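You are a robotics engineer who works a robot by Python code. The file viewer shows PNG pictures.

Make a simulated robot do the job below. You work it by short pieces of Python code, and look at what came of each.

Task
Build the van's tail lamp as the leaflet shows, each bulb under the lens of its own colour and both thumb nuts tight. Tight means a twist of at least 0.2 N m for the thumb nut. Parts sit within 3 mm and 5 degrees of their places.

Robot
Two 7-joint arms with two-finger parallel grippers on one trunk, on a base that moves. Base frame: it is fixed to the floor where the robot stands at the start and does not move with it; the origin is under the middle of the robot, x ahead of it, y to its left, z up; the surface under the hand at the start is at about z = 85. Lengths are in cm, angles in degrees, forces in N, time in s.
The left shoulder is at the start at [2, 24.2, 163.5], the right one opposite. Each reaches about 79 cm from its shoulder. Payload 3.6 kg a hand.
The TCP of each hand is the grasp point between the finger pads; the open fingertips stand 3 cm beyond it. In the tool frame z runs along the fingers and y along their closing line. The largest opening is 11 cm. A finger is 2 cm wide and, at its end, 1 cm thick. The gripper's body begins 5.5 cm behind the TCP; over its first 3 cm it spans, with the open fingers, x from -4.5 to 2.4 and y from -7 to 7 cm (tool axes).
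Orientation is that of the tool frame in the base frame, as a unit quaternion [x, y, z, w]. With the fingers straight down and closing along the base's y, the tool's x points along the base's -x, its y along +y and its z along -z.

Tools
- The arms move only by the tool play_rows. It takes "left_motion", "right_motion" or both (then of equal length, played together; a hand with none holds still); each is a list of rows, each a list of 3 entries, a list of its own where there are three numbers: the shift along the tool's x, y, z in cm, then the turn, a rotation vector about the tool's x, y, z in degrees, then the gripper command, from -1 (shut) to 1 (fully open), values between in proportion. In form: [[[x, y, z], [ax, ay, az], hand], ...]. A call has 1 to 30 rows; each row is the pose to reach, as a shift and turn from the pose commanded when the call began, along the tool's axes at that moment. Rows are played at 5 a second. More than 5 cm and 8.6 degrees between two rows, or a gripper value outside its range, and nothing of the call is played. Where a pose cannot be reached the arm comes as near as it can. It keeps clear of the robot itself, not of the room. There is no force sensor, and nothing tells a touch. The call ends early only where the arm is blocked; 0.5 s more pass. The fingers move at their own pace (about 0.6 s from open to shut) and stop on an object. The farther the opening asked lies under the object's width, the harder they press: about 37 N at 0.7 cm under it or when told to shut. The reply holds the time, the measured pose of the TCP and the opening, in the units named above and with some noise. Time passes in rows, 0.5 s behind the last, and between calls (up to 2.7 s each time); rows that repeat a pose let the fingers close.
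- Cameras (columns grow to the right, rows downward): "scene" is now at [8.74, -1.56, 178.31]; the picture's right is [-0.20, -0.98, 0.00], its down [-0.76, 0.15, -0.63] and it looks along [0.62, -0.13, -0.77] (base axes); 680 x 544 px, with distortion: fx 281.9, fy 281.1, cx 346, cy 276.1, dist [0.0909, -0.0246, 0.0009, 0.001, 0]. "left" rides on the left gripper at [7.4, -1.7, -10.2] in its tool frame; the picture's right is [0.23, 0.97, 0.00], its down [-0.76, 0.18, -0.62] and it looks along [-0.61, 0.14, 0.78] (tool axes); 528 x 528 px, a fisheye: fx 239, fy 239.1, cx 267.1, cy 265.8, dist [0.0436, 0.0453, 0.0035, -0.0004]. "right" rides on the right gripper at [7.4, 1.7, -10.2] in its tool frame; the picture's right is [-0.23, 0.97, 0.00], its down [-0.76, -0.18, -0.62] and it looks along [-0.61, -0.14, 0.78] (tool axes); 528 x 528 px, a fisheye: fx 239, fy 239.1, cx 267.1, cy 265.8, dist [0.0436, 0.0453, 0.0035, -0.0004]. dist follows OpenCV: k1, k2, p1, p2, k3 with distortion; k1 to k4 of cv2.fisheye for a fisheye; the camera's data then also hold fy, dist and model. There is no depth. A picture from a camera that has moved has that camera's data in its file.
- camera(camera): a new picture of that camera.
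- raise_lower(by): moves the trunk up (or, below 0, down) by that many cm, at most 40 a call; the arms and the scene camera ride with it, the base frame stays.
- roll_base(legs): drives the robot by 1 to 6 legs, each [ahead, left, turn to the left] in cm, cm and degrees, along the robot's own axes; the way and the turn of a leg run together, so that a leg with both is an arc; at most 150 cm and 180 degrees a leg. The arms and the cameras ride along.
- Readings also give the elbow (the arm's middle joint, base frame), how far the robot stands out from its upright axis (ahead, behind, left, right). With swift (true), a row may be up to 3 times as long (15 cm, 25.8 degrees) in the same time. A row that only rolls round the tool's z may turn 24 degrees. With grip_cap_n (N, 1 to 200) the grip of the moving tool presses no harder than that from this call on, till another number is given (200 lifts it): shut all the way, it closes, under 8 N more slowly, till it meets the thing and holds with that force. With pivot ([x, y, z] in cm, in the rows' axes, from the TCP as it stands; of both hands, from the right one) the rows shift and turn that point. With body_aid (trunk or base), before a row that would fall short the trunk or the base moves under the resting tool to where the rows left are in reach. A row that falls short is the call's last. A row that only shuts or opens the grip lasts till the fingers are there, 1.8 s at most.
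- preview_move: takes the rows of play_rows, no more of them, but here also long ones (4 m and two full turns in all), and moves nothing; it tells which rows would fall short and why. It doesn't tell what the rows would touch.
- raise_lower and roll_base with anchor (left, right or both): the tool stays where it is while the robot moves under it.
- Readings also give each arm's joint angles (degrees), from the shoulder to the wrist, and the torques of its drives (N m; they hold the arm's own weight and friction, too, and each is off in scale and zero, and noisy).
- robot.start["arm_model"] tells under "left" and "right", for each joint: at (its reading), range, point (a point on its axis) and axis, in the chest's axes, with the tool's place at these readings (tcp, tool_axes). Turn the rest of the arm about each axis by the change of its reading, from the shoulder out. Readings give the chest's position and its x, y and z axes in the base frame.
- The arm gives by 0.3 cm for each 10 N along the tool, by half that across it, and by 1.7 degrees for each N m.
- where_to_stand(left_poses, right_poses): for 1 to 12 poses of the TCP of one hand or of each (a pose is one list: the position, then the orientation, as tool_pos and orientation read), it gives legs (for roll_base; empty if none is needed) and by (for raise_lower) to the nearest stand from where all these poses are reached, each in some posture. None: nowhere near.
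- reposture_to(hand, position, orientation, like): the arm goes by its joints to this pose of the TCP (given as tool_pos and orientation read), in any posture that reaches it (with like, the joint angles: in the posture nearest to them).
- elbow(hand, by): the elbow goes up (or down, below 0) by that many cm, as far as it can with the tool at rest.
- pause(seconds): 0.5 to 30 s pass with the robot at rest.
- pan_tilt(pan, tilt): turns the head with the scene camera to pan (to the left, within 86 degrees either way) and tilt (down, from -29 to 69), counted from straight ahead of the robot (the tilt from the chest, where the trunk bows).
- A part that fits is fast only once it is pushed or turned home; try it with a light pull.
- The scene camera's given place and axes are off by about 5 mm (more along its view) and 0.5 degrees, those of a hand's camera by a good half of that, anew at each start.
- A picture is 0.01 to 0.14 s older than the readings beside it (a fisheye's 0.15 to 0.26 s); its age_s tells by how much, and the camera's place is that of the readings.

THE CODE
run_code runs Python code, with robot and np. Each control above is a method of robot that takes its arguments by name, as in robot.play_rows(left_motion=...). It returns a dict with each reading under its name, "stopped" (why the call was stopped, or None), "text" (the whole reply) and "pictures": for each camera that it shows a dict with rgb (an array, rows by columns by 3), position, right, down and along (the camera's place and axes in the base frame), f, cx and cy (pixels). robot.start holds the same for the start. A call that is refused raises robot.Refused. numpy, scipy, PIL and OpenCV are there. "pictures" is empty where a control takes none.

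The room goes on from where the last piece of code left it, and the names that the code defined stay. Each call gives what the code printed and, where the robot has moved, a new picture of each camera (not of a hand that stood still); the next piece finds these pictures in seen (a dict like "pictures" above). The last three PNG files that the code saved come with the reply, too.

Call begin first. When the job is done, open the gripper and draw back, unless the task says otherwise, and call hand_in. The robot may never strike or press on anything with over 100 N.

Request:
begin()

```text
The code runs in /workdir/runs/start0.
clock: 0.0
left_tool_pos: [38.73, 14.1, 116.46]
left_orientation: [0.0, 1.0, 0.0, 0.001]
left_gripper_width: 10.99
left_joint angles: [10.9, -4.2, -13.8, 88.1, 41.8, -123.9, 57.3]
left_joint torques: [9.47, -2.59, 0.16, 5.24, 0.09, 0.05, -0.22]
left_elbow: [10.61, 21.12, 133.57]
right_tool_pos: [38.08, -15.86, 113.46]
right_orientation: [-0.001, 1.0, 0.0, 0.001]
right_gripper_width: 11.01
right_joint angles: [8.8, -3.9, -10.8, 85.2, 36.6, -116.1, 49.9]
right_joint torques: [9.99, -2.77, 0.77, 6.22, 0.14, 0.04, -0.01]
right_elbow: [9.52, -21.45, 133.26]
trunk travel left (down, up): [-74.8, 1.5]
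robot x, y, heading: [-0.02, -0.34, -0.2]
stands out: [44.5, 31.5, 29.9, 29.9]
chest position: [0.04, -0.05, 163.49]
chest axes: [[1.0, 0.0, 0.0], [0.0, 1.0, 0.0], [0.0, 0.0, 1.0]]
head pan, tilt: [-11.4, 50.7]
at 0 s; pictures: scene, right, left
```

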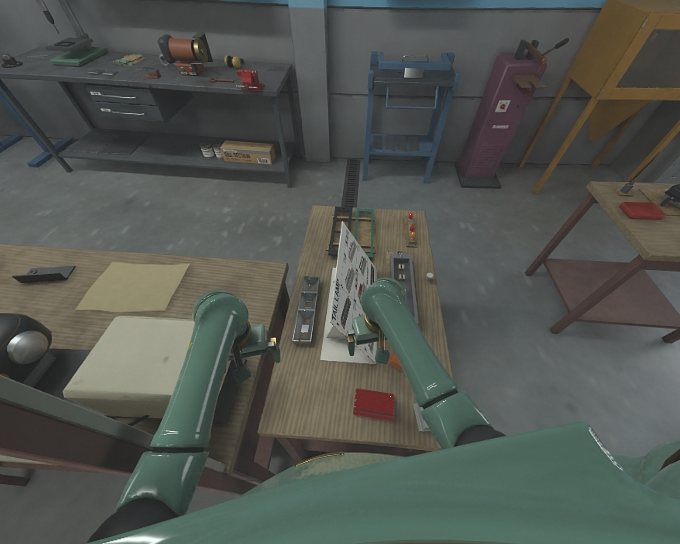

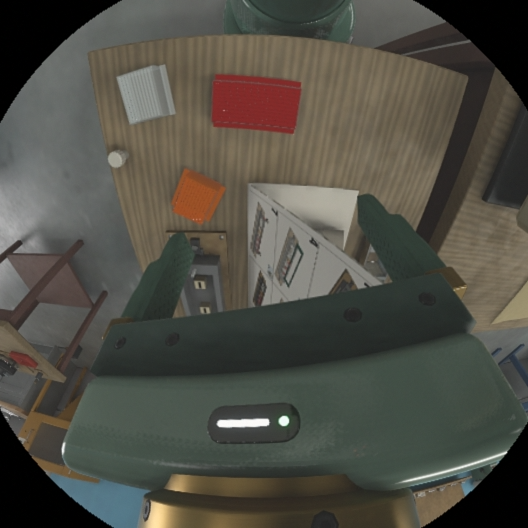

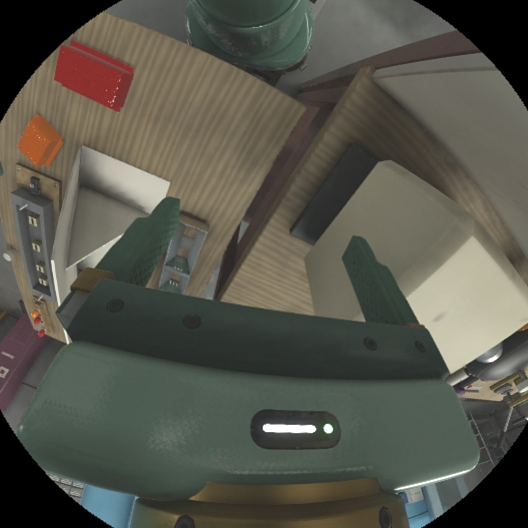

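```python
import numpy as np, cv2, os, json
from PIL import Image
print(os.getcwd())
s=robot.start
print(s.keys())
print(json.dumps(s['arm_model'],default=str))
for k,v in s['pictures'].items():
    print(k,{a:(b if a!='rgb' else b.shape) for a,b in v.items()})
def crop(p,box,scale,name):
    im=Image.fromarray(p['rgb'] if isinstance(p,dict) else p).crop(box)
    im=im.resize((int(im.width*scale),int(im.height*scale)),Image.BICUBIC); im.save(name)
crop(s['pictures']['scene'],(250,190,470,460),4,'a.png')
crop(s['pictures']['right'],(70,30,400,330),3,'b.png')
```

```text
/workdir/runs/start0
dict_keys(['stopped', 'text', 'clock', 'left_tool_pos', 'left_orientation', 'left_gripper_width', 'left_joint angles', 'left_joint torques', 'left_elbow', 'right_tool_pos', 'right_orientation', 'right_gripper_width', 'right_joint angles', 'right_joint torques', 'right_elbow', 'trunk travel left (down, up)', 'robot x, y, heading', 'stands out', 'chest position', 'chest axes', 'head pan, tilt', 'pictures', 'arm_model'])
{"left": {"at": [10.87, -4.18, -13.79, 88.07, 41.76, -123.88, 57.27], "range": [[-66.0, 170.0], [-23.0, 147.0], [-147.0, 147.0], [2.0, 144.0], [-164.0, 164.0], [-164.0, 164.0], [-172.0, 172.0]], "point": [[1.95, 17.37, 0.03], [1.95, 24.17, 0.03], [3.72, 23.49, -9.14], [10.6, 21.21, -29.95], [19.87, 18.8, -31.28], [38.6, 14.1, -28.0], [38.59, 14.1, -33.5]], "axis": [[0.0, -1.0, 0.0], [0.982, 0.0, 0.1889], [-0.1884, 0.0729, 0.9794], [-0.2475, -0.9686, 0.0244], [-0.9562, 0.2401, -0.1674], [-0.7283, -0.4682, 0.5004], [0.0004, -0.0001, 1.0]], "slides": [false, false, false, false, false, false, false], "tcp": [38.59, 14.1, -47.0], "tool_axes": [[-1.0, 0.0001, 0.0004], [0.0001, 1.0, 0.0], [-0.0004, 0.0001, -1.0]]}, "right": {"at": [8.84, -3.91, -10.85, 85.15, 36.61, -116.13, 49.9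], "range": [[-66.0, 170.0], [-23.0, 147.0], [-147.0, 147.0], [2.0, 144.0], [-164.0, 164.0], [-164.0, 164.0], [-172.0, 172.0]], "point": [[1.95, -17.37, 0.03], [1.95, -24.17, 0.03], [3.39, -23.53, -9.2], [9.57, -21.5, -30.25], [18.79, -19.57, -32.42], [37.94, -15.79, -30.85], [37.94, -15.79, -36.35]], "axis": [[0.0, -1.0, 0.0], [-0.9881, 0.0, -0.154], [0.1537, 0.0682, -0.9858], [0.1963, -0.9798, -0.0372], [0.978, 0.1929, 0.08], [0.6624, -0.5577, -0.5002], [-0.0001, 0.0, -1.0]], "slides": [false, false, false, false, false, false, false], "tcp": [37.94, -15.79, -49.85], "tool_axes": [[-1.0, -0.0001, 0.0001], [-0.0001, 1.0, 0.0], [-0.0001, 0.0, -1.0]]}}
scene {'position': array([  8.74,  -1.56, 178.31]), 'right': array([-0.1982, -0.9802,  0.    ]), 'down': array([-0.7584,  0.1533, -0.6335]), 'along': array([ 0.6209, -0.1256, -0.7738]), 'f': 281.9, 'cx': 346.0, 'cy': 276.1, 'fy': 281.1, 'dist': array([ 0.0909, -0.0246,  0.0009,  0.001 ,  0.    ]), 'model': 'radial', 'age_s': 0.091, 'rgb': (544, 680, 3)}
right {'position': array([ 30.66, -14.08, 123.81]), 'right': array([2.273e-01, 9.739e-01, 2.000e-04]), 'down': array([ 0.7614, -0.1778,  0.6234]), 'along': array([ 0.6072, -0.1415, -0.7819]), 'f': 239.0, 'cx': 267.1, 'cy': 265.8, 'fy': 239.1, 'dist': array([ 0.0436,  0.0453,  0.0035, -0.0004]), 'model': 'fisheye', 'age_s': 0.192, 'rgb': (528, 528, 3)}
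left {'position': array([ 31.19,  12.55, 126.57]), 'right': array([-2.276e-01,  9.738e-01,  7.000e-04]), 'down': array([0.7618, 0.1777, 0.6229]), 'along': array([ 0.6065,  0.1423, -0.7822]), 'f': 239.0, 'cx': 267.1, 'cy': 265.8, 'fy': 239.1, 'dist': array([ 0.0436,  0.0453,  0.0035, -0.0004]), 'model': 'fisheye', 'age_s': 0.226, 'rgb': (528, 528, 3)}
at 0 s; pictures: a.png, b.png
```

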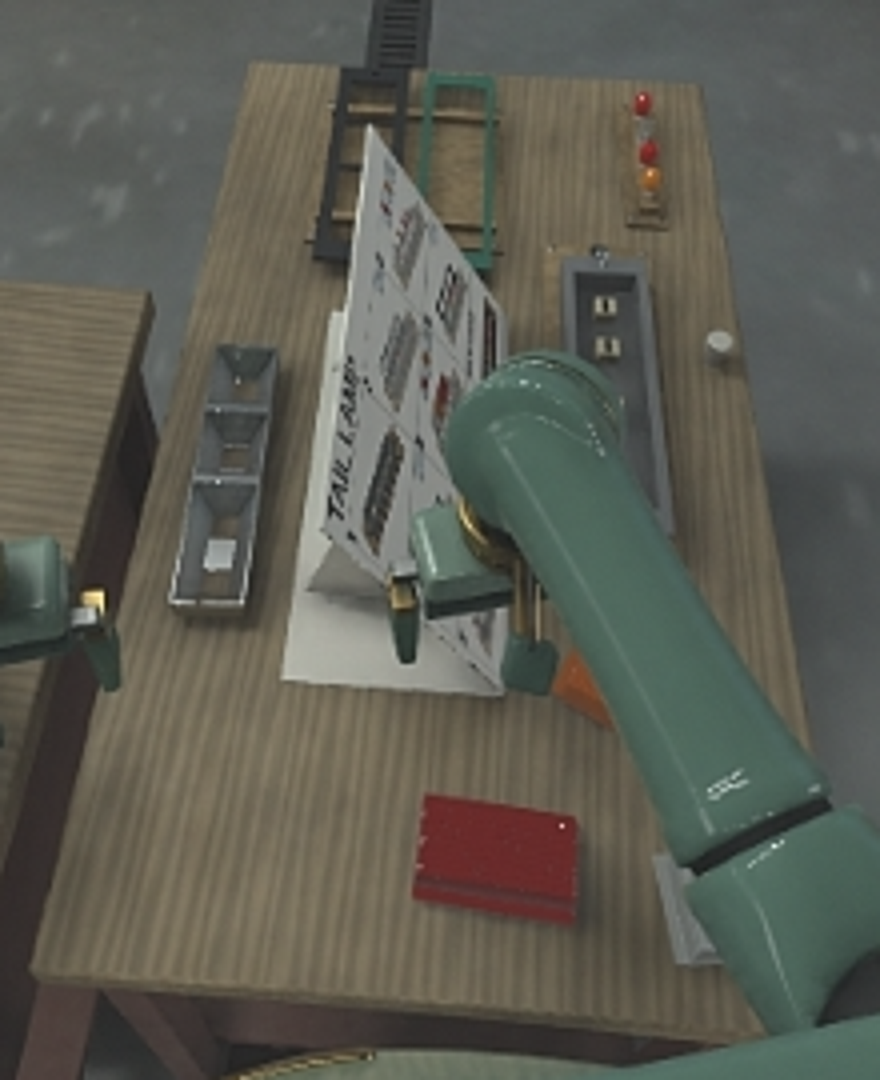

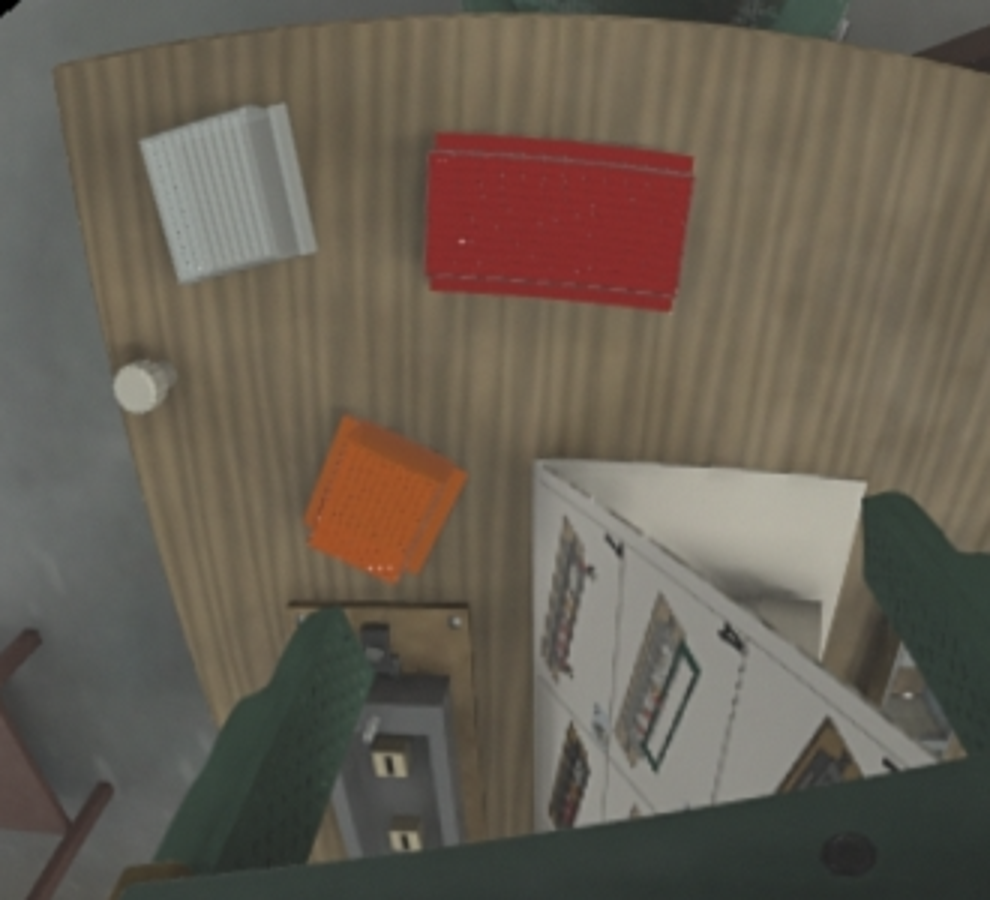

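```python
from scipy.spatial.transform import Rotation as Rot
np.set_printoptions(precision=2,suppress=True,linewidth=160)
def KD(p):
    return np.array([[p['f'],0,p['cx']],[0,p['fy'],p['cy']],[0,0,1.]]),np.array(p['dist'],float)
def camR(p):
    M=np.array([p['right'],p['down'],p['along']],float).T
    u,s_,vt=np.linalg.svd(M); return u@vt
def ray(p,uv):
    K,D=KD(p); uv=np.array(uv,float).reshape(-1,2)
    if p['model']=='fisheye':
        x=(uv[:,0]-K[0,2])/K[0,0]; y=(uv[:,1]-K[1,2])/K[1,1]
        td=np.hypot(x,y); t=td.copy()
        for i in range(20):
            f=t*(1+D[0]*t**2+D[1]*t**4+D[2]*t**6+D[3]*t**8)-td
            df=1+3*D[0]*t**2+5*D[1]*t**4+7*D[2]*t**6+9*D[3]*t**8
            t-=f/df
        k=np.sin(t)/np.maximum(td,1e-9)
        d=np.stack([x*k,y*k,np.cos(t)],1)
    else:
        n=cv2.undistortPointsIter(uv.reshape(-1,1,2),K,D,None,None,(3,50,1e-9)).reshape(-1,2)
        d=np.c_[n,np.ones(len(n))]; d/=np.linalg.norm(d,axis=1,keepdims=True)
    return d@camR(p).T
def onz(p,uv,z):
    d=ray(p,uv); o=np.array(p['position'],float)
    t=(z-o[2])/d[:,2]; r=o+d*t[:,None]
    return r[0] if np.ndim(uv)==1 else r
def proj(p,X):
    K,D=KD(p); X0=np.array(X,float); c=(X0.reshape(-1,3)-p['position'])@camR(p)
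    if p['model']=='fisheye':
        r=np.hypot(c[:,0],c[:,1]); t=np.arctan2(r,c[:,2])
        td=t*(1+D[0]*t**2+D[1]*t**4+D[2]*t**6+D[3]*t**8)
        k=td/np.maximum(r,1e-9); x=c[:,0]*k; y=c[:,1]*k
    else:
        a=c[:,0]/c[:,2]; b=c[:,1]/c[:,2]; r2=a*a+b*b
        k=1+D[0]*r2+D[1]*r2**2+D[4]*r2**3
        x=a*k+2*D[2]*a*b+D[3]*(r2+2*a*a); y=b*k+D[2]*(r2+2*b*b)+2*D[3]*a*b
    o=np.stack([K[0,0]*x+K[0,2],K[1,1]*y+K[1,2]],1)
    return o[0] if X0.ndim==1 else o.reshape(X0.shape[:-1]+(2,))
def tri(obs):
    A=np.zeros((3,3));b=np.zeros(3)
    for p,uv in obs:
        d=ray(p,uv)[0]; M=np.eye(3)-np.outer(d,d); A+=M; b+=M@p['position']
    X=np.linalg.solve(A,b)
    return X,[float(np.round(np.linalg.norm(proj(p,X)-uv),2)) for p,uv in obs]
p=s['pictures']['scene']
for n,uv in dict(nl=(259,433),nr=(445,450),fl=(312,206),fr=(425,211),ltab_fr=(288,263),ltab_n=(228,470),red=(375,404),nut=(430,277),house_far=(401,255),leaf_n=(376,363),rt_fl=(588,181),rt_nl=(655,265)).items():
    print(n,onz(p,uv,85))
for n,uv in dict(leg1=(528,274),leg2=(554,332),press=(480,187),blue=(400,180),yl=(535,192)).items(): print(n,onz(p,uv,0))
pr=s['pictures']['right']
print(tri([(p,(356,388.5)),(pr,(293,133))]))
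print(tri([(p,(321,360)),(pr,(358,191))]))
print(onz(pr,(89,52),85),onz(pr,(467,76),85),onz(pr,(117,158),87))
```

```text
nl [31.32 19.42 85.  ]
nr [ 17.07 -31.18  85.  ]
fl [134.74  -8.52  85.  ]
fr [118.54 -65.7   85.  ]
ltab_fr [96.09  7.   85.  ]
ltab_n [24.44 27.29 85.  ]
red [ 31.92 -15.33  85.  ]
nut [ 76.1  -51.44  85.  ]
house_far [ 90.84 -43.62  85.  ]
leaf_n [ 44.23 -19.1   85.  ]
rt_fl [ 123.81 -160.38   85.  ]
rt_nl [  64.34 -142.72   85.  ]
leg1 [ 125.35 -172.92   -0.  ]
leg2 [  75.87 -158.91    0.  ]
press [ 244.36 -194.93    0.  ]
blue [ 276.14 -117.04    0.  ]
yl [ 223.4 -243.2    0. ]
(array([ 36.65, -10.94,  86.08]), [2.15, 4.32])
(array([49.53, -0.94, 82.65]), [1.16, 2.04])
[ 14.62 -37.87  85.  ] [30.41 18.67 85.  ] [ 31.59 -39.61  87.  ]
at 0 s; pictures: none, as the robot has not moved
```

```python
r=robot.pan_tilt(pan=-80,tilt=45)
print(r['text'])
p1=robot.camera(camera='scene')['pictures']['scene']; Image.fromarray(p1['rgb']).save('a.png')
r=robot.pan_tilt(pan=80,tilt=45)
p2=robot.camera(camera='scene')['pictures']['scene']; Image.fromarray(p2['rgb']).save('b.png')
r=robot.pan_tilt(pan=-45,tilt=55)
```

```text
clock: 1.8
left_tool_pos: [38.73, 14.1, 116.46]
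left_orientation: [0.0, 1.0, 0.0, 0.001]
left_gripper_width: 10.99
left_joint angles: [10.9, -4.2, -13.8, 88.1, 41.8, -123.9, 57.3]
left_joint torques: [9.42, -2.52, 0.13, 5.0, 0.07, 0.06, -0.23]
left_elbow: [10.61, 21.12, 133.57]
right_tool_pos: [38.08, -15.86, 113.46]
right_orientation: [-0.001, 1.0, 0.0, 0.001]
right_gripper_width: 11.01
right_joint angles: [8.8, -3.9, -10.8, 85.2, 36.6, -116.1, 49.9]
right_joint torques: [10.03, -2.39, 0.59, 6.12, 0.16, 0.06, -0.03]
right_elbow: [9.52, -21.45, 133.26]
trunk travel left (down, up): [-74.8, 1.5]
robot x, y, heading: [-0.02, -0.34, -0.2]
stands out: [44.5, 31.5, 29.9, 29.9]
chest position: [0.04, -0.05, 163.49]
chest axes: [[1.0, 0.0, 0.0], [0.0, 1.0, 0.0], [0.0, 0.0, 1.0]]
head pan, tilt: [-79.9, 44.9]
at 7 s; pictures: scene, a.png, b.png
```

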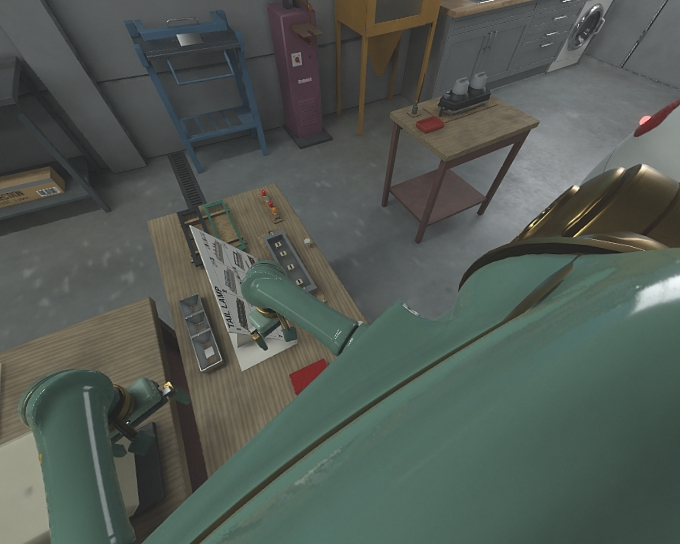

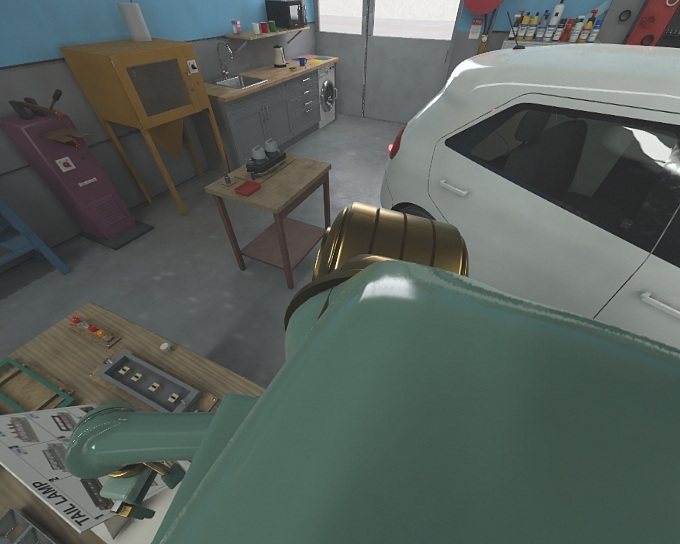

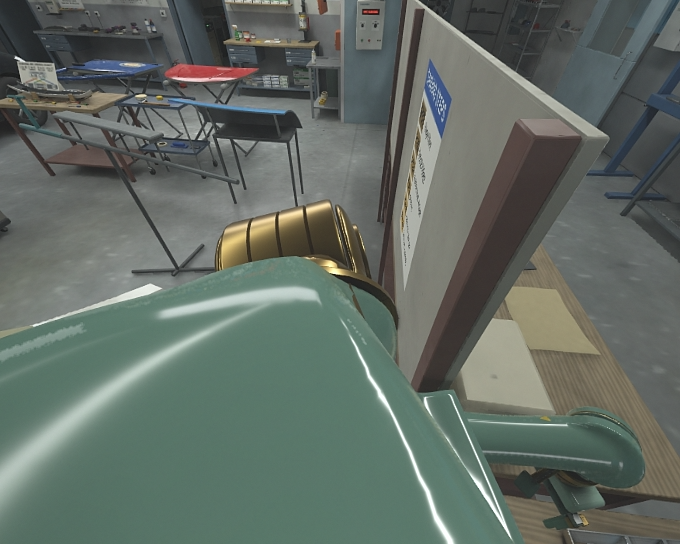

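```python
p3=seen['scene']
for z in (50,60,70): print('wheel top',onz(p1,(412,206),z))
for z in (80,90,100): print('handle rear',onz(p1,(454,188),z), 'handle2',onz(p1,(660,303),z))
print('lamp',tri([(p1,(393,148)),(p3,(645,120))]))
print('other table legs',onz(p1,(291,288),0),onz(p1,(241,270),0),onz(p3,(418,242),0),onz(p3,(385,207),0),onz(p3,(480,214),0))
for z in (75,85): print('left-behind',onz(p2,(152,284),z),onz(p2,(32,324),z))
print('stand',onz(p2,(132,272),0),onz(p2,(176,270),0))
print('table corners',[onz(p3,uv,85) for uv in [(147,221),(277,184),(367,322)]], onz(p1,(89,303),85))
print(p1['position'],p2['position'],p3['position'])
```

```text
wheel top [ -15.33 -229.34   50.  ]
wheel top [ -13.95 -212.22   60.  ]
wheel top [ -12.57 -195.1    70.  ]
handle rear [ -39.57 -206.51   80.  ] handle2 [-114.75 -113.77   80.  ]
handle rear [ -35.32 -186.51   90.  ] handle2 [-102.92 -103.13   90.  ]
handle rear [ -31.08 -166.51  100.  ] handle2 [-91.09 -92.48 100.  ]
lamp (array([   9.37, -397.51,   32.51]), [0.41, 0.66])
other table legs [  78.02 -162.48    0.  ] [ 129.41 -176.11    0.  ] [  76.85 -160.74    0.  ] [ 124.55 -174.25    0.  ] [  58.46 -225.51    0.  ]
left-behind [-74.41 122.49  75.  ] [-115.01  106.22   75.  ]
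left-behind [-67.02 111.52  85.  ] [-103.72   96.81   85.  ]
stand [-150.43  223.33    0.  ] [-114.75  219.61    0.  ]
table corners [array([136.64,  -9.67,  85.  ]), array([118.46, -67.16,  85.  ]), array([ 32.73, -42.34,  85.  ])] [120.52 -67.21  85.  ]
[  2.51  -8.26 179.13] [  2.5    8.26 179.13] [  6.29  -5.25 177.75]
at 7 s; pictures: none, as the robot has not moved
```

```python
r=robot.pan_tilt(pan=0,tilt=55)
r=robot.roll_base(legs=[[-20,0,0],[0,-65,0]])
print(r['text'])
```

```text
clock: 14.5
left_tool_pos: [18.61, -50.91, 116.49]
left_orientation: [-0.001, 1.0, 0.001, 0.0]
left_gripper_width: 10.99
left_joint angles: [10.9, -4.2, -13.8, 88.1, 41.7, -123.9, 57.3]
left_joint torques: [9.39, -2.32, 0.3, 5.2, 0.08, 0.04, -0.22]
left_elbow: [-9.26, -43.51, 133.68]
right_tool_pos: [17.97, -80.68, 113.52]
right_orientation: [-0.001, 1.0, 0.001, 0.001]
right_gripper_width: 11.01
right_joint angles: [8.9, -3.9, -10.8, 85.1, 36.6, -116.2, 49.9]
right_joint torques: [10.25, -2.65, 0.69, 6.15, 0.16, 0.06, -0.02]
right_elbow: [-10.22, -86.35, 133.17]
trunk travel left (down, up): [-74.8, 1.5]
robot x, y, heading: [-20.17, -64.92, 0.0]
stands out: [44.5, 30.6, 29.8, 30.0]
chest position: [-20.09, -65.09, 163.49]
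chest axes: [[1.0, 0.0015, 0.0001], [-0.0015, 1.0, 0.0009], [-0.0001, -0.0009, 1.0]]
head pan, tilt: [-0.1, 54.9]
at 14 s; pictures: scene, right, left
```

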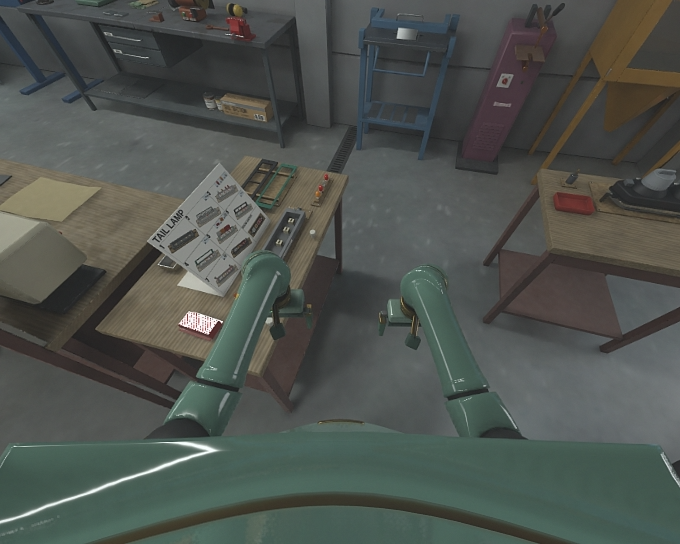

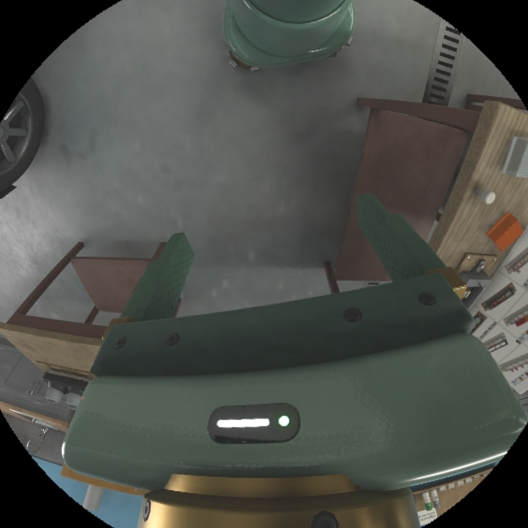

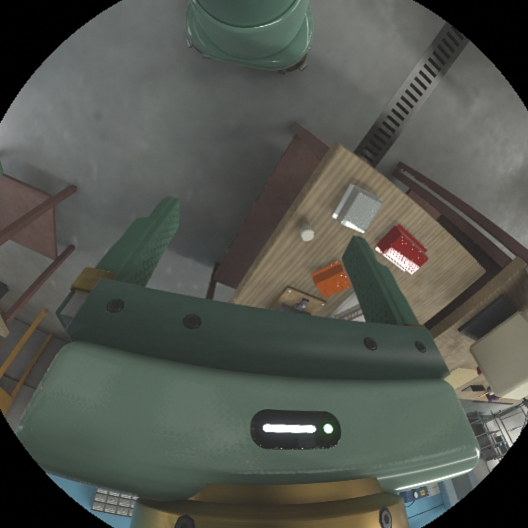

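```python
p4=seen['scene']; p0=s['pictures']['scene']
crop(p4,(90,140,360,420),4,'a.png')
for n,a,b in [('fl',(312,205.5),(244,155)),('fr',(425,211),(348,175)),('nl',(258,432),(96,328)),('leaf top far',(342.5,221),(219,162)),('leaf top near',(330.5,324),(146,240)),('leaf bot near',(376,363),(222,296)),('nut',(430,276),(313,231))]:
    print(n,tri([(p0,a),(p4,b)]))
print(tri([(s['pictures']['right'],(89,52)),(seen['left'],(339,144)),(seen['right'],(496,102))]))
print(tri([(s['pictures']['right'],(116.5,158.5)),(seen['left'],(306,235)),(seen['right'],(490,198))]))
```

```text
fl (array([134.45,  -8.59,  85.87]), [0.56, 0.56])
fr (array([118.96, -65.92,  84.94]), [0.46, 0.47])
nl (array([31.51, 19.49, 85.81]), [0.31, 0.26])
leaf top far (array([ 87.76, -16.27, 112.09]), [0.75, 0.74])
leaf top near (array([ 46.9 ,  -5.14, 112.44]), [1.99, 1.75])
leaf bot near (array([ 43.63, -18.81,  86.34]), [0.26, 0.22])
nut (array([ 75.13, -50.42,  87.81]), [1.13, 1.08])
(array([ 14.62, -38.52,  84.23]), [2.49, 2.3, 0.25])
(array([ 31.84, -39.47,  87.99]), [2.57, 3.17, 1.55])
at 14 s; pictures: a.png
```

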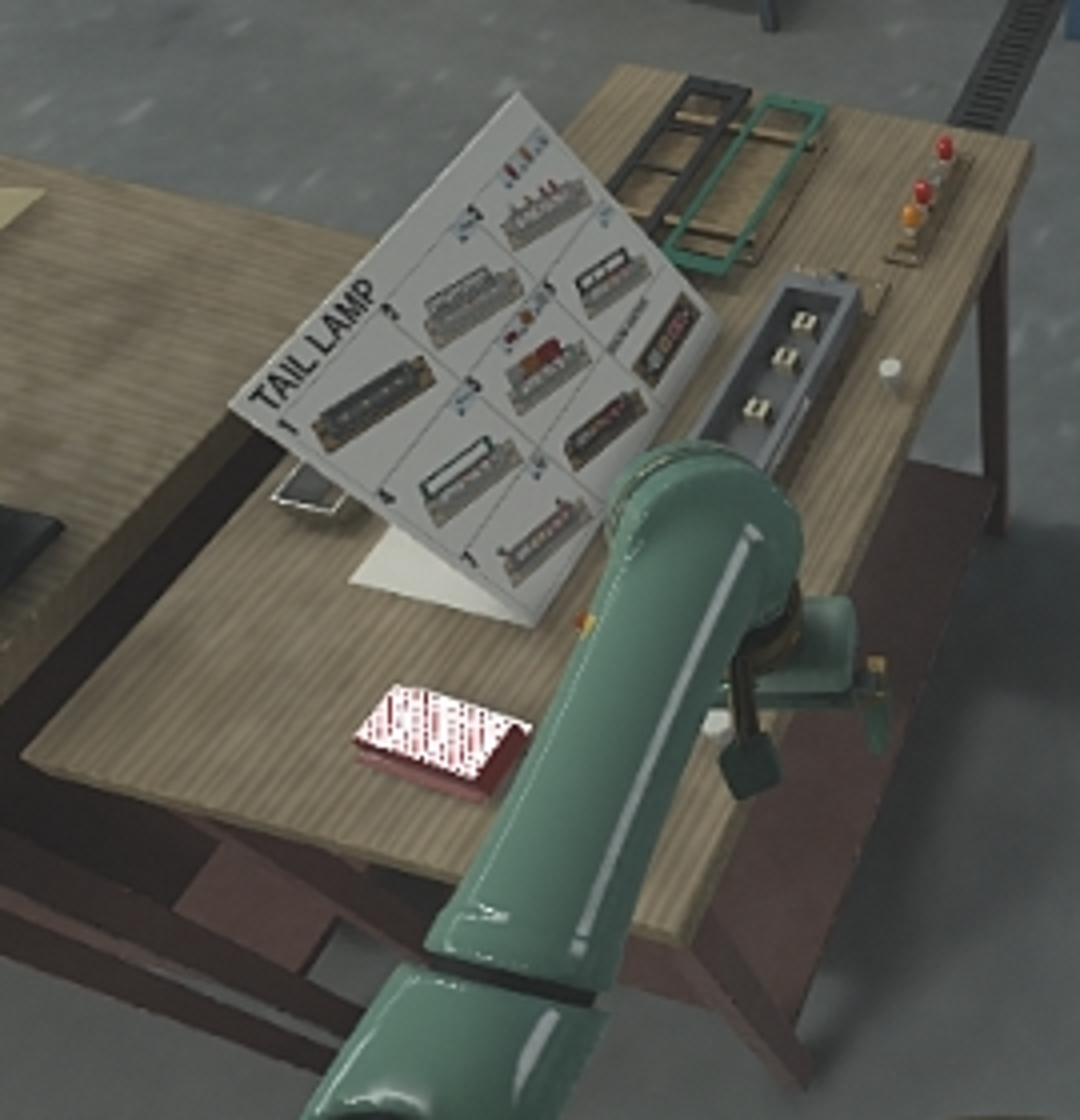

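```python
TA=np.radians(-15.0); TO=np.array([14.6,-38.2,0.])
TR=Rot.from_euler('z',TA).as_matrix()
def T2B(P): return np.array(P,float)@TR.T+TO
def B2T(P): return (np.array(P,float)-TO)@TR
ST={}
def upd(r):
    for k,v in r.items():
        if k not in('pictures','text'): ST[k]=v
    return r
upd(r)
def leg_to(u,v,head):  # head in table frame
    x,y,h=ST['robot x, y, heading']; g=T2B([u,v,0])
    d=Rot.from_euler('z',-h,degrees=True).apply([g[0]-x,g[1]-y,0])
    return [float(d[0]),float(d[1]),float((head+np.degrees(TA)-h+180)%360-180)]
def drive(u,v,head=None,**k):
    if head is None: head=ST['robot x, y, heading'][2]-np.degrees(TA)
    l=leg_to(u,v,head); legs=[]
    if np.hypot(l[0],l[1])>0.3: legs.append([l[0],l[1],0])
    if abs(l[2])>0.3: legs.append([0,0,l[2]])
    r=upd(robot.roll_base(legs=legs,**k))
    x,y,h=ST['robot x, y, heading']; print('base',B2T([x,y,0])[:2],h-np.degrees(TA),r['stopped'])
    return r
print(B2T([-20,-65,0]))
r=drive(-5,-42)
r=drive(52,-42,90)
print(r['text'])
```

```text
[-26.48 -34.84   0.  ]
base [ -4.87 -42.  ] 15.299999999999999 None
base [ 52.46 -41.73] 88.7 None
clock: 26.6
left_tool_pos: [51.1, -51.26, 116.49]
left_orientation: [-0.602, 0.799, 0.0, 0.0]
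left_gripper_width: 10.99
left_joint angles: [10.9, -4.2, -13.8, 88.1, 41.8, -123.9, 57.3]
left_joint torques: [9.89, -3.13, 0.15, 4.93, 0.04, 0.03, -0.21]
left_elbow: [36.57, -76.39, 133.35]
right_tool_pos: [79.52, -60.2, 113.6]
right_orientation: [-0.601, 0.799, -0.001, 0.0]
right_gripper_width: 11.01
right_joint angles: [8.9, -3.9, -10.8, 85.1, 36.6, -116.2, 49.9]
right_joint torques: [9.54, -1.97, 0.66, 6.43, 0.2, 0.1, -0.03]
right_elbow: [77.01, -89.02, 133.21]
trunk travel left (down, up): [-74.8, 1.5]
robot x, y, heading: [54.47, -92.09, 73.7]
stands out: [44.5, 30.9, 29.9, 29.8]
chest position: [53.93, -92.17, 163.41]
chest axes: [[0.2775, 0.9607, 0.0], [-0.9607, 0.2775, -0.0002], [-0.0002, 0.0, 1.0]]
head pan, tilt: [-0.1, 54.9]
at 27 s; pictures: scene, right, left
```

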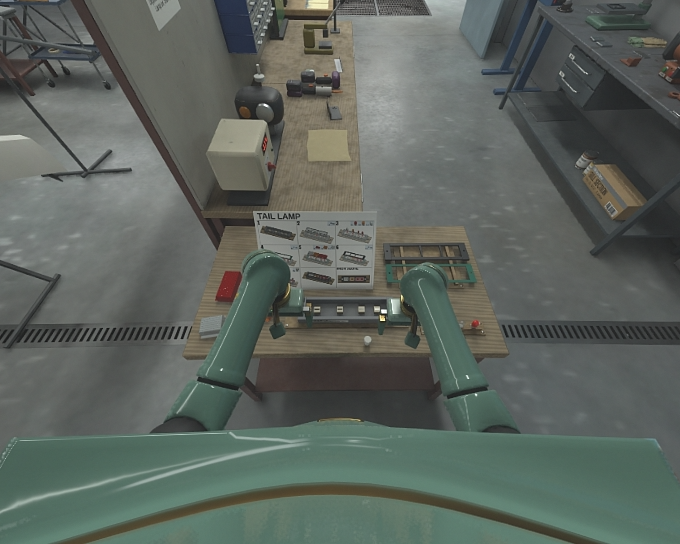

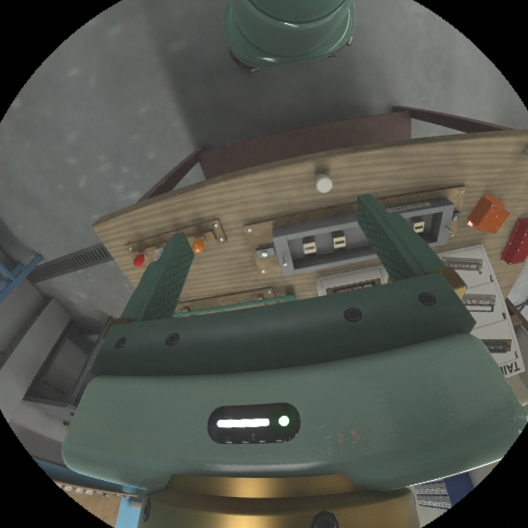

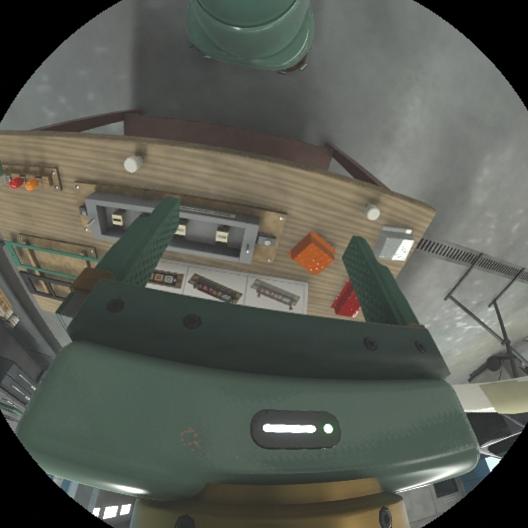

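```python
from scipy.spatial.transform import Slerp
GR={'left':1.0,'right':1.0}
def pose(h):  # table frame
    return B2T(ST[h+'_tool_pos']), TR.T@Rot.from_quat(ST[h+'_orientation']).as_matrix()
R0=np.array([[0,-1,0],[-1,0,0],[0,0,-1.]])  # columns: tool x=-v, y=-u, z=-z
def ori(yaw=0,pitch=0,roll=0):
    # pitch: fingers tip away from the camera side (forward); yaw about vertical, roll about tool x
    return Rot.from_euler('z',yaw,degrees=True).as_matrix()@R0@Rot.from_euler('y',-pitch,degrees=True).as_matrix()@Rot.from_euler('x',roll,degrees=True).as_matrix()
def ypr(R):
    a=Rot.from_matrix(R0.T@R).as_euler('ZYX',degrees=True); return np.array([-a[0],-a[1],a[2]])
def show(h):
    P,R=pose(h); print(h,'P',P,'ypr',ypr(R),'w',ST[h+'_gripper_width'],'q',ST[h+'_joint angles'],'stop',ST['stopped'])
def rel(P0,Ra,P,R): return [ (Ra.T@(P-P0)).tolist(), Rot.from_matrix(Ra.T@R).as_rotvec(degrees=True).tolist()]
def interp(P0,Ra,P,R,step,astep):
    ang=np.degrees(Rot.from_matrix(Ra.T@R).magnitude())
    n=max(1,int(np.ceil(max(np.linalg.norm(P-P0)/step,ang/astep))))
    rv=Rot.from_matrix(Ra.T@R).as_rotvec()
    return [(P0+(P-P0)*k/n, Ra@Rot.from_rotvec(rv*k/n).as_matrix()) for k in range(1,n+1)]
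CMD={}
def sync(h=None):
    for a in ([h] if h else ['left','right']): CMD[a]=pose(a)
def play(h,poses,grips=None,**k):
    i=0
    while i<len(poses):
        P0,Ra=CMD[h]; ch=poses[i:i+30]
        rows=[rel(P0,Ra,P,R)+[float(GR[h] if grips is None else grips[i+j])] for j,(P,R) in enumerate(ch)]
        r=upd(robot.play_rows(**{h+'_motion':rows},**k)); GR[h]=rows[-1][2]
        CMD[h]=ch[-1]; i+=30
        if r['stopped']:
            print('STOPPED',r['stopped']); sync(h); break
    return r
def go(h,P=None,R=None,step=3.0,astep=7.0,quiet=False,**k):
    P0,Ra=CMD[h]
    P=P0 if P is None else np.array(P,float); R=Ra if R is None else R
    r=play(h,interp(P0,Ra,P,R,step,astep),**k)
    if not quiet: show(h)
    return r
def pv(h,wps):
    P0,Ra=CMD[h]
    rows=[rel(P0,Ra,np.array(P,float),R)+[GR[h]] for P,R in wps]
    r=robot.preview_move(**{h+'_motion':rows}); print(r['text']); return r
def cam(c,name=None):
    r=robot.camera(camera=c); p=dict(r['pictures'][c])
    p=toT(p)
    if name: Image.fromarray(p['rgb']).save(name)
    return p
def toT(p):
    p=dict(p); p['position']=B2T(p['position'])
    for k in('right','down','along'): p[k]=TR.T@np.array(p[k])
    return p
r=drive(52,-31,90)
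r=upd(robot.raise_lower(by=-20,anchor='both')); print(r['text'])
sync(); show('left'); show('right')
```

```text
base [ 51.28 -31.58] 90.1 None
clock: 29.9
left_tool_pos: [52.41, -40.7, 116.42]
left_orientation: [-0.61, 0.792, 0.0, -0.001]
left_gripper_width: 10.99
left_joint angles: [10.7, -6.0, -12.0, 91.1, 42.8, -129.1, 58.5]
left_joint torques: [9.3, -2.9, -0.45, 5.09, 0.01, 0.14, -0.19]
left_elbow: [39.29, -66.11, 131.91]
left hand out of reach, approached as far as the arm can: row 1
right_tool_pos: [81.17, -49.0, 113.47]
right_orientation: [-0.61, 0.792, 0.0, -0.001]
right_gripper_width: 11.01
right_joint angles: [8.7, -5.4, -9.3, 88.4, 37.6, -121.0, 51.0]
right_joint torques: [10.51, -2.66, 0.12, 6.19, 0.11, 0.11, -0.04]
right_elbow: [78.67, -77.51, 131.63]
trunk travel left (down, up): [-73.1, 3.2]
robot x, y, heading: [55.96, -81.99, 75.1]
stands out: [44.5, 31.7, 30.0, 30.0]
chest position: [56.22, -81.76, 161.76]
chest axes: [[0.2559, 0.9667, -0.0007], [-0.9667, 0.2559, 0.0], [0.0002, 0.0006, 1.0]]
head pan, tilt: [-0.1, 54.9]
left P [ 37.17   7.37 116.42] ypr [ 0.21 -0.09 -0.07] w 10.99 q [10.7, -6.0, -12.0, 91.1, 42.8, -129.1, 58.5] stop None
right P [ 67.1    6.8  113.47] ypr [ 0.21 -0.09 -0.07] w 11.01 q [8.7, -5.4, -9.3, 88.4, 37.6, -121.0, 51.0] stop None
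at 30 s; pictures: scene, right, left
```

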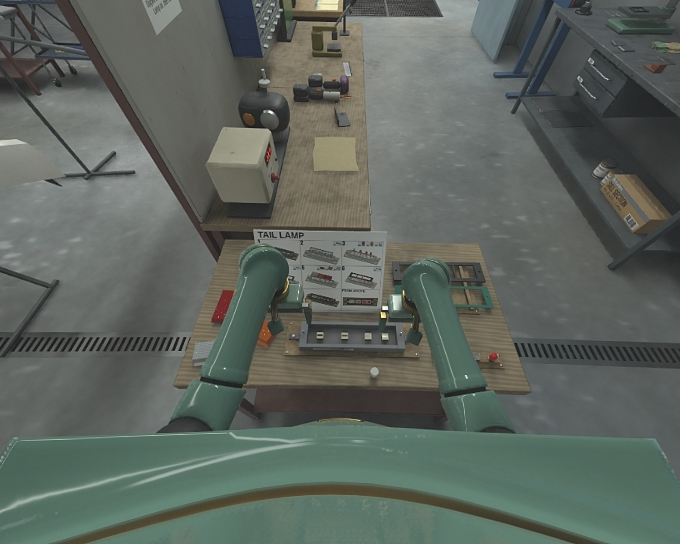

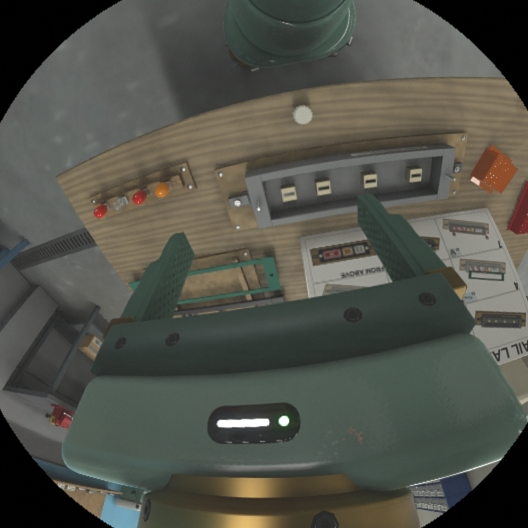

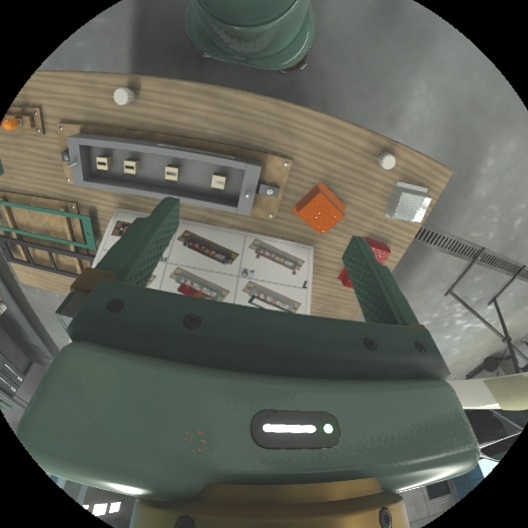

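```python
CAMOFF={'left':np.array([7.4,-1.7,-10.2]),'right':np.array([7.4,1.7,-10.2])}
def tcp_for_cam(h,C,R): return np.array(C,float)-R@CAMOFF[h]
LB=np.array([23,26.2,86.0]); LU=np.array([1.,0,0]); LV=np.array([0,14,26.2]); LV=LV/np.linalg.norm(LV); LN=np.cross(LU,LV)
print(LN)
R=ori(0,50); C=LB+LU*31+LV*14+LN*21; P=tcp_for_cam('right',C,R); print(C,P, (P+3*R[:,2]-LB)@LN)
pv('right',[([60,15,112],ori(0,30)),(P,R)])
```

```text
[ 0.   -0.88  0.47]
[ 54.    14.28 108.24] [ 55.7   26.85 107.36] 6.559180559843816
right hand would fall short: row 2 (row 2: the arm is stretched; short by 2.1 cm and 3.0 degrees; the last pose is in reach with the trunk moved by -10.0 cm; with body_aid the robot looks for a place from which the rows are in reach)
at 30 s; pictures: scene
```

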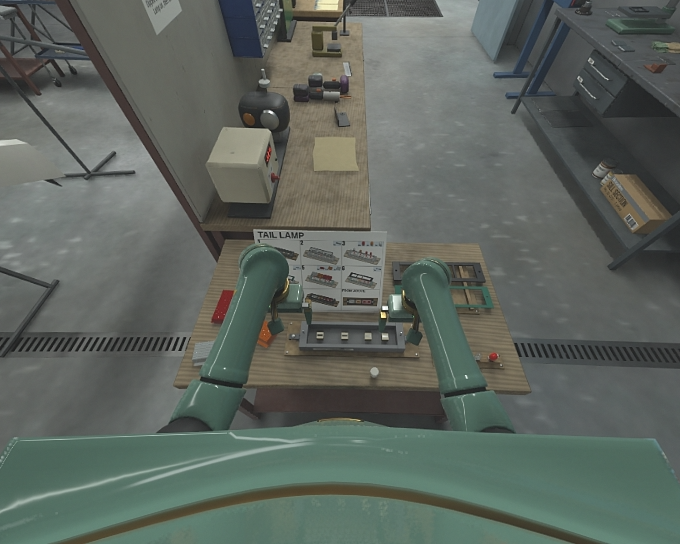

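```python
go('left',[18,10,116],ori(0,30))
go('right',[64,15,114],ori(0,45))
r=upd(robot.raise_lower(by=-15,anchor='both')); print(r['text']); sync()
pv('right',[(P,R)])
```

```text
left P [ 18.07   9.97 115.95] ypr [-0.06 30.2   0.06] w 10.99 q [-3.8, 23.0, -4.1, 100.6, 39.8, -76.1, 29.9] stop None
right P [ 63.98  15.08 113.98] ypr [ 0.13 44.95  0.18] w 11.01 q [5.0, 5.5, -28.6, 87.0, -3.0, -59.1, 53.8] stop None
clock: 36.2
left_tool_pos: [34.67, -33.3, 116.01]
left_orientation: [-0.587, 0.766, 0.158, 0.207]
left_gripper_width: 10.99
left_joint angles: [3.0, 27.3, 1.6, 122.5, 61.8, -112.8, 49.9]
left_joint torques: [7.15, 5.65, 3.3, 3.99, -0.14, 0.4, -0.27]
left_elbow: [20.64, -65.66, 119.68]
right_tool_pos: [80.3, -40.19, 114.09]
right_orientation: [-0.561, 0.733, 0.232, 0.305]
right_gripper_width: 11.01
right_joint angles: [6.8, 0.6, -22.8, 113.3, 13.1, -92.0, 49.3]
right_joint torques: [9.09, -2.19, 0.93, 6.33, -0.21, 0.51, 0.05]
right_elbow: [80.87, -79.38, 116.19]
trunk travel left (down, up): [-58.1, 18.2]
robot x, y, heading: [55.96, -81.99, 75.1]
stands out: [49.1, 31.7, 45.4, 30.2]
chest position: [56.26, -81.38, 146.96]
chest axes: [[0.2559, 0.9667, -0.0095], [-0.9667, 0.2559, -0.0001], [0.0023, 0.0092, 1.0]]
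head pan, tilt: [-0.1, 54.9]
every row is in reach
at 36 s; pictures: scene, right, left
```

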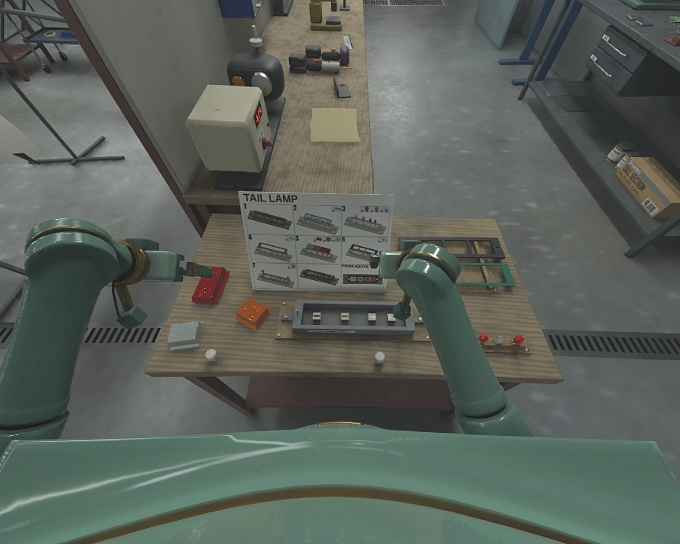

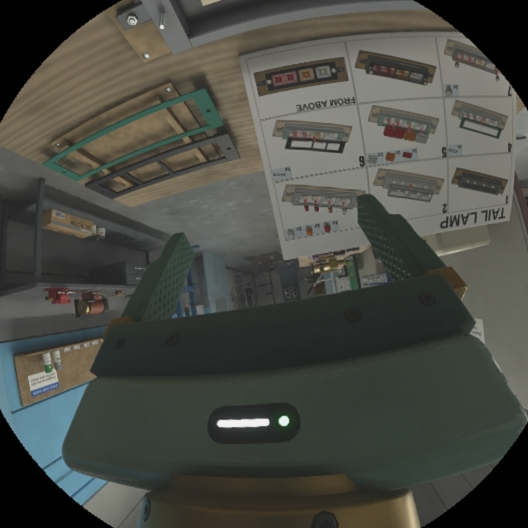

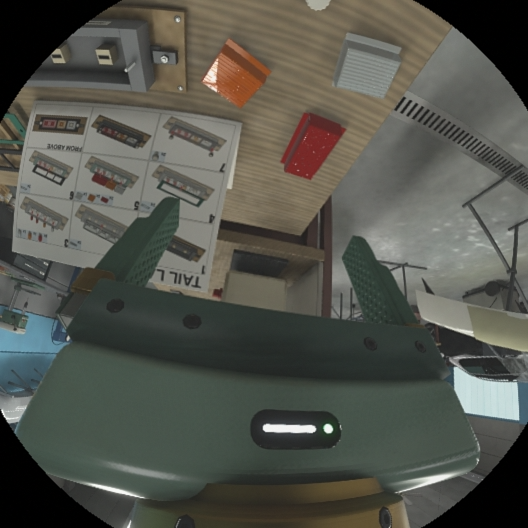

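```python
def rect(p,O,A,B,ar,br,ppc=40):
    a=np.arange(ar[0],ar[1],1/ppc); b=np.arange(br[1],br[0],-1/ppc)
    X=np.array(O,float)+a[None,:,None]*np.array(A,float)+b[:,None,None]*np.array(B,float)
    m=proj(p,X).astype(np.float32)
    return cv2.remap(p['rgb'],m[...,0],m[...,1],cv2.INTER_CUBIC)
def sv(a,n): Image.fromarray(np.clip(a,0,255).astype(np.uint8)).save(n)
def camavg(c,n=4):
    ps=[cam(c) for i in range(n)]
    p=dict(ps[-1]); p['rgb']=np.mean([q['rgb'].astype(float) for q in ps],0).round().astype(np.uint8)
    for k in('position','right','down','along'): p[k]=np.mean([q[k] for q in ps],0)
    return p
R=ori(0,55); C=LB+LU*32+LV*17+LN*19.5; P=tcp_for_cam('right',C,R); print(P,(P+3*R[:,2]-LB)@LN)
go('right',P,R)
pl1=camavg('right')
sv(rect(pl1,LB,LU,LV,(12,44),(0,31),40),'a.png')
```

```text
[ 56.7   29.61 110.4 ] 5.50838780663568
right P [ 56.87  29.54 110.47] ypr [-0.2  54.83 -0.2 ] w 11.01 q [30.7, -5.4, -30.8, 67.4, -6.1, -58.9, 57.1] stop None
at 38 s; pictures: scene, right, a.png
```

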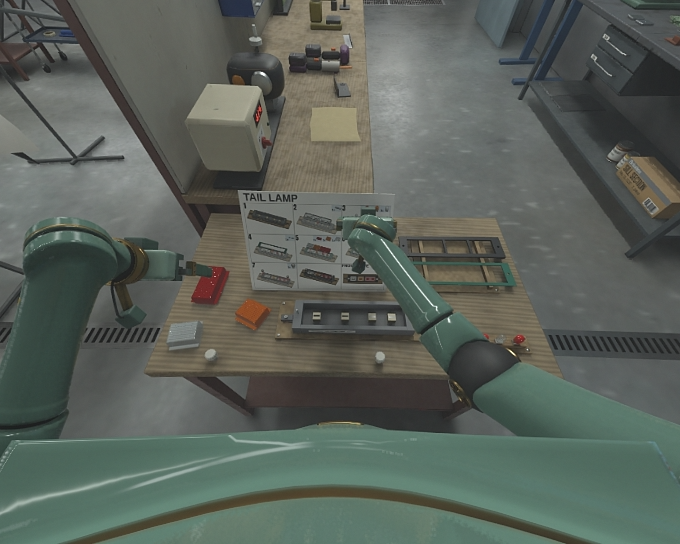

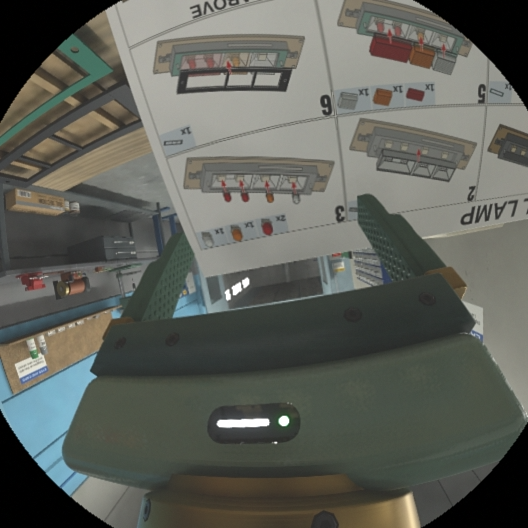

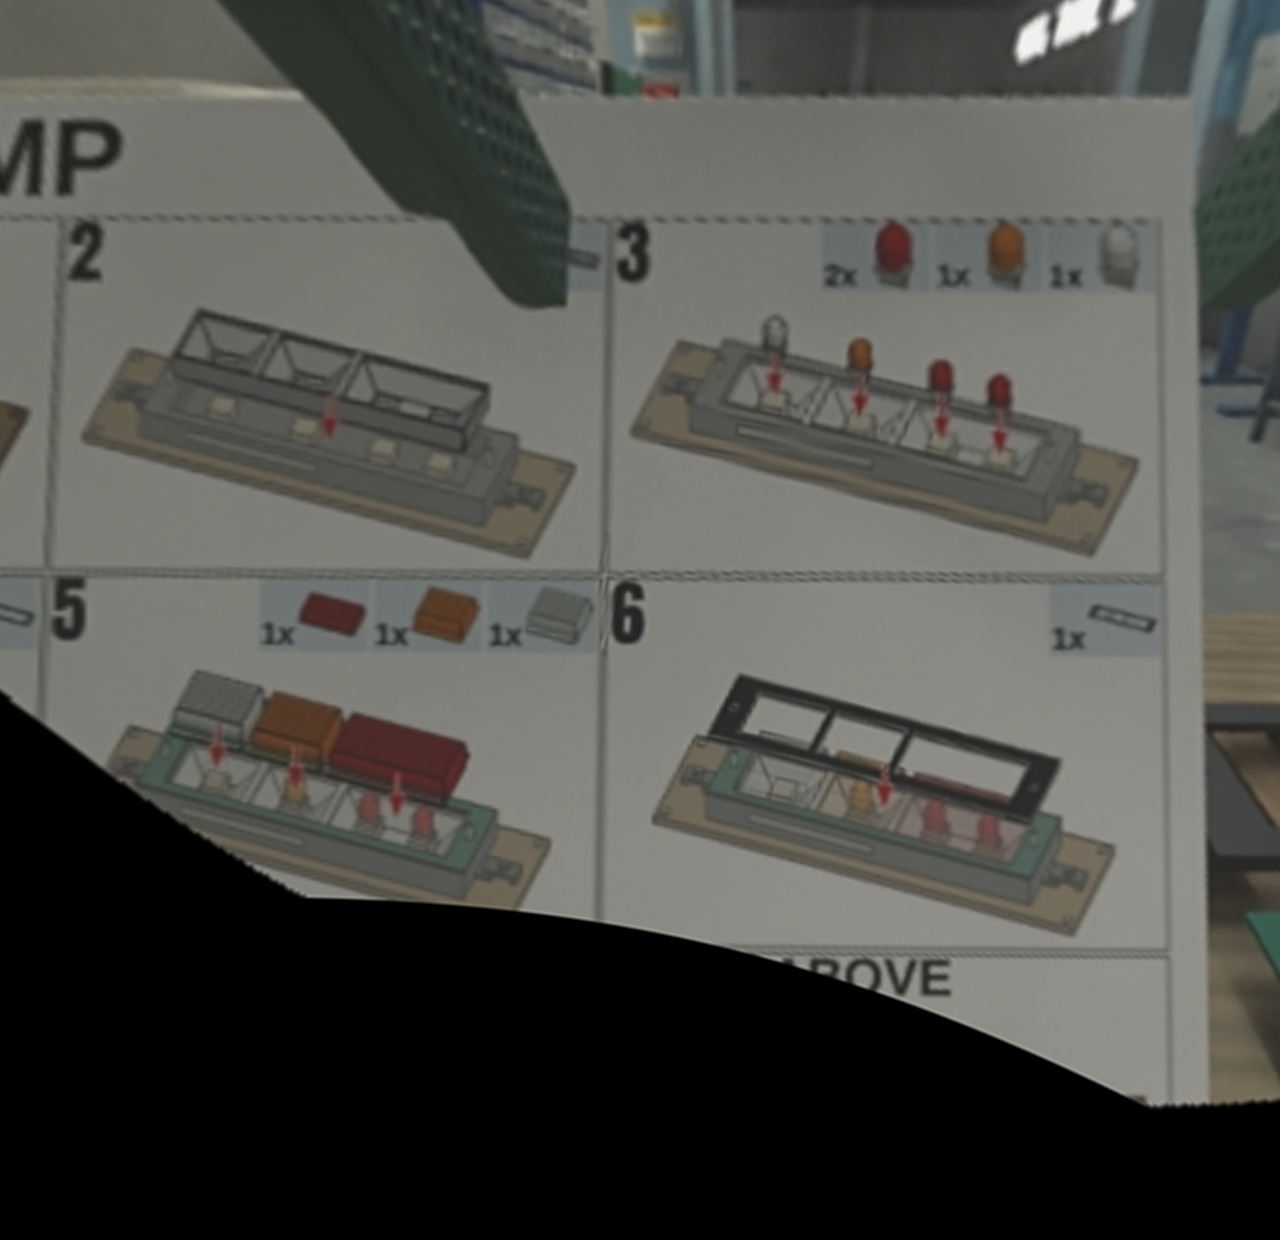

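```python
R=ori(0,45); C=LB+LU*29+LV*6+LN*20; P=tcp_for_cam('right',C,R); print(C,P,(P+3*R[:,2]-LB)@LN)
go('right',P,R)
pl2=camavg('right')
sv(rect(pl2,LB,LU,LV,(12,44),(-1,18),40)*1.3,'a.png')
C=LB+LU*11+LV*6+LN*20; P=tcp_for_cam('right',C,R)
go('left',[10,8,116],ori(0,40))
pv('right',[(P,R)])
go('right',P,R)
pl3=camavg('right')
sv(rect(pl3,LB,LU,LV,(-1,29),(-1,18),40)*1.3,'b.png')
R=ori(0,50);C=LB+LU*11+LV*18+LN*20; P=tcp_for_cam('right',C,R)
go('right',P,R)
pl4=camavg('right')
sv(rect(pl4,LB,LU,LV,(-1,29),(9,31),40)*1.3,'c.png')
```

```text
[ 52.    11.39 100.72] [53.7  23.83 98.74] 5.219876668596713
right P [53.83 23.58 98.72] ypr [ 0.04 45.23  0.02] w 11.01 q [26.5, -10.1, -32.8, 51.9, -13.8, -51.1, 63.0] stop None
left P [ 10.13   8.06 115.96] ypr [ 0.15 39.95  0.05] w 10.99 q [-10.2, 30.8, 18.3, 122.0, 61.4, -90.1, 29.1] stop None
right hand would fall short: row 1 (row 1: the arm is stretched; short by 10.1 cm and 0.0 degrees; the last pose is in reach with the trunk moved by -20.0 cm; with body_aid the robot looks for a place from which the rows are in reach)
right P [45.68 23.67 98.58] ypr [ 0.12 45.12 -0.02] w 11.01 q [52.0, -20.4, -105.4, 19.9, 30.1, -45.9, 102.5] stop None
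right P [ 45.71  29.48 110.48] ypr [ 0.18 49.78  0.11] w 11.01 q [67.7, -11.7, -104.7, 41.3, 41.7, -59.8, 104.5] stop None
at 45 s; pictures: scene, right, left, a.png, b.png, c.png
```

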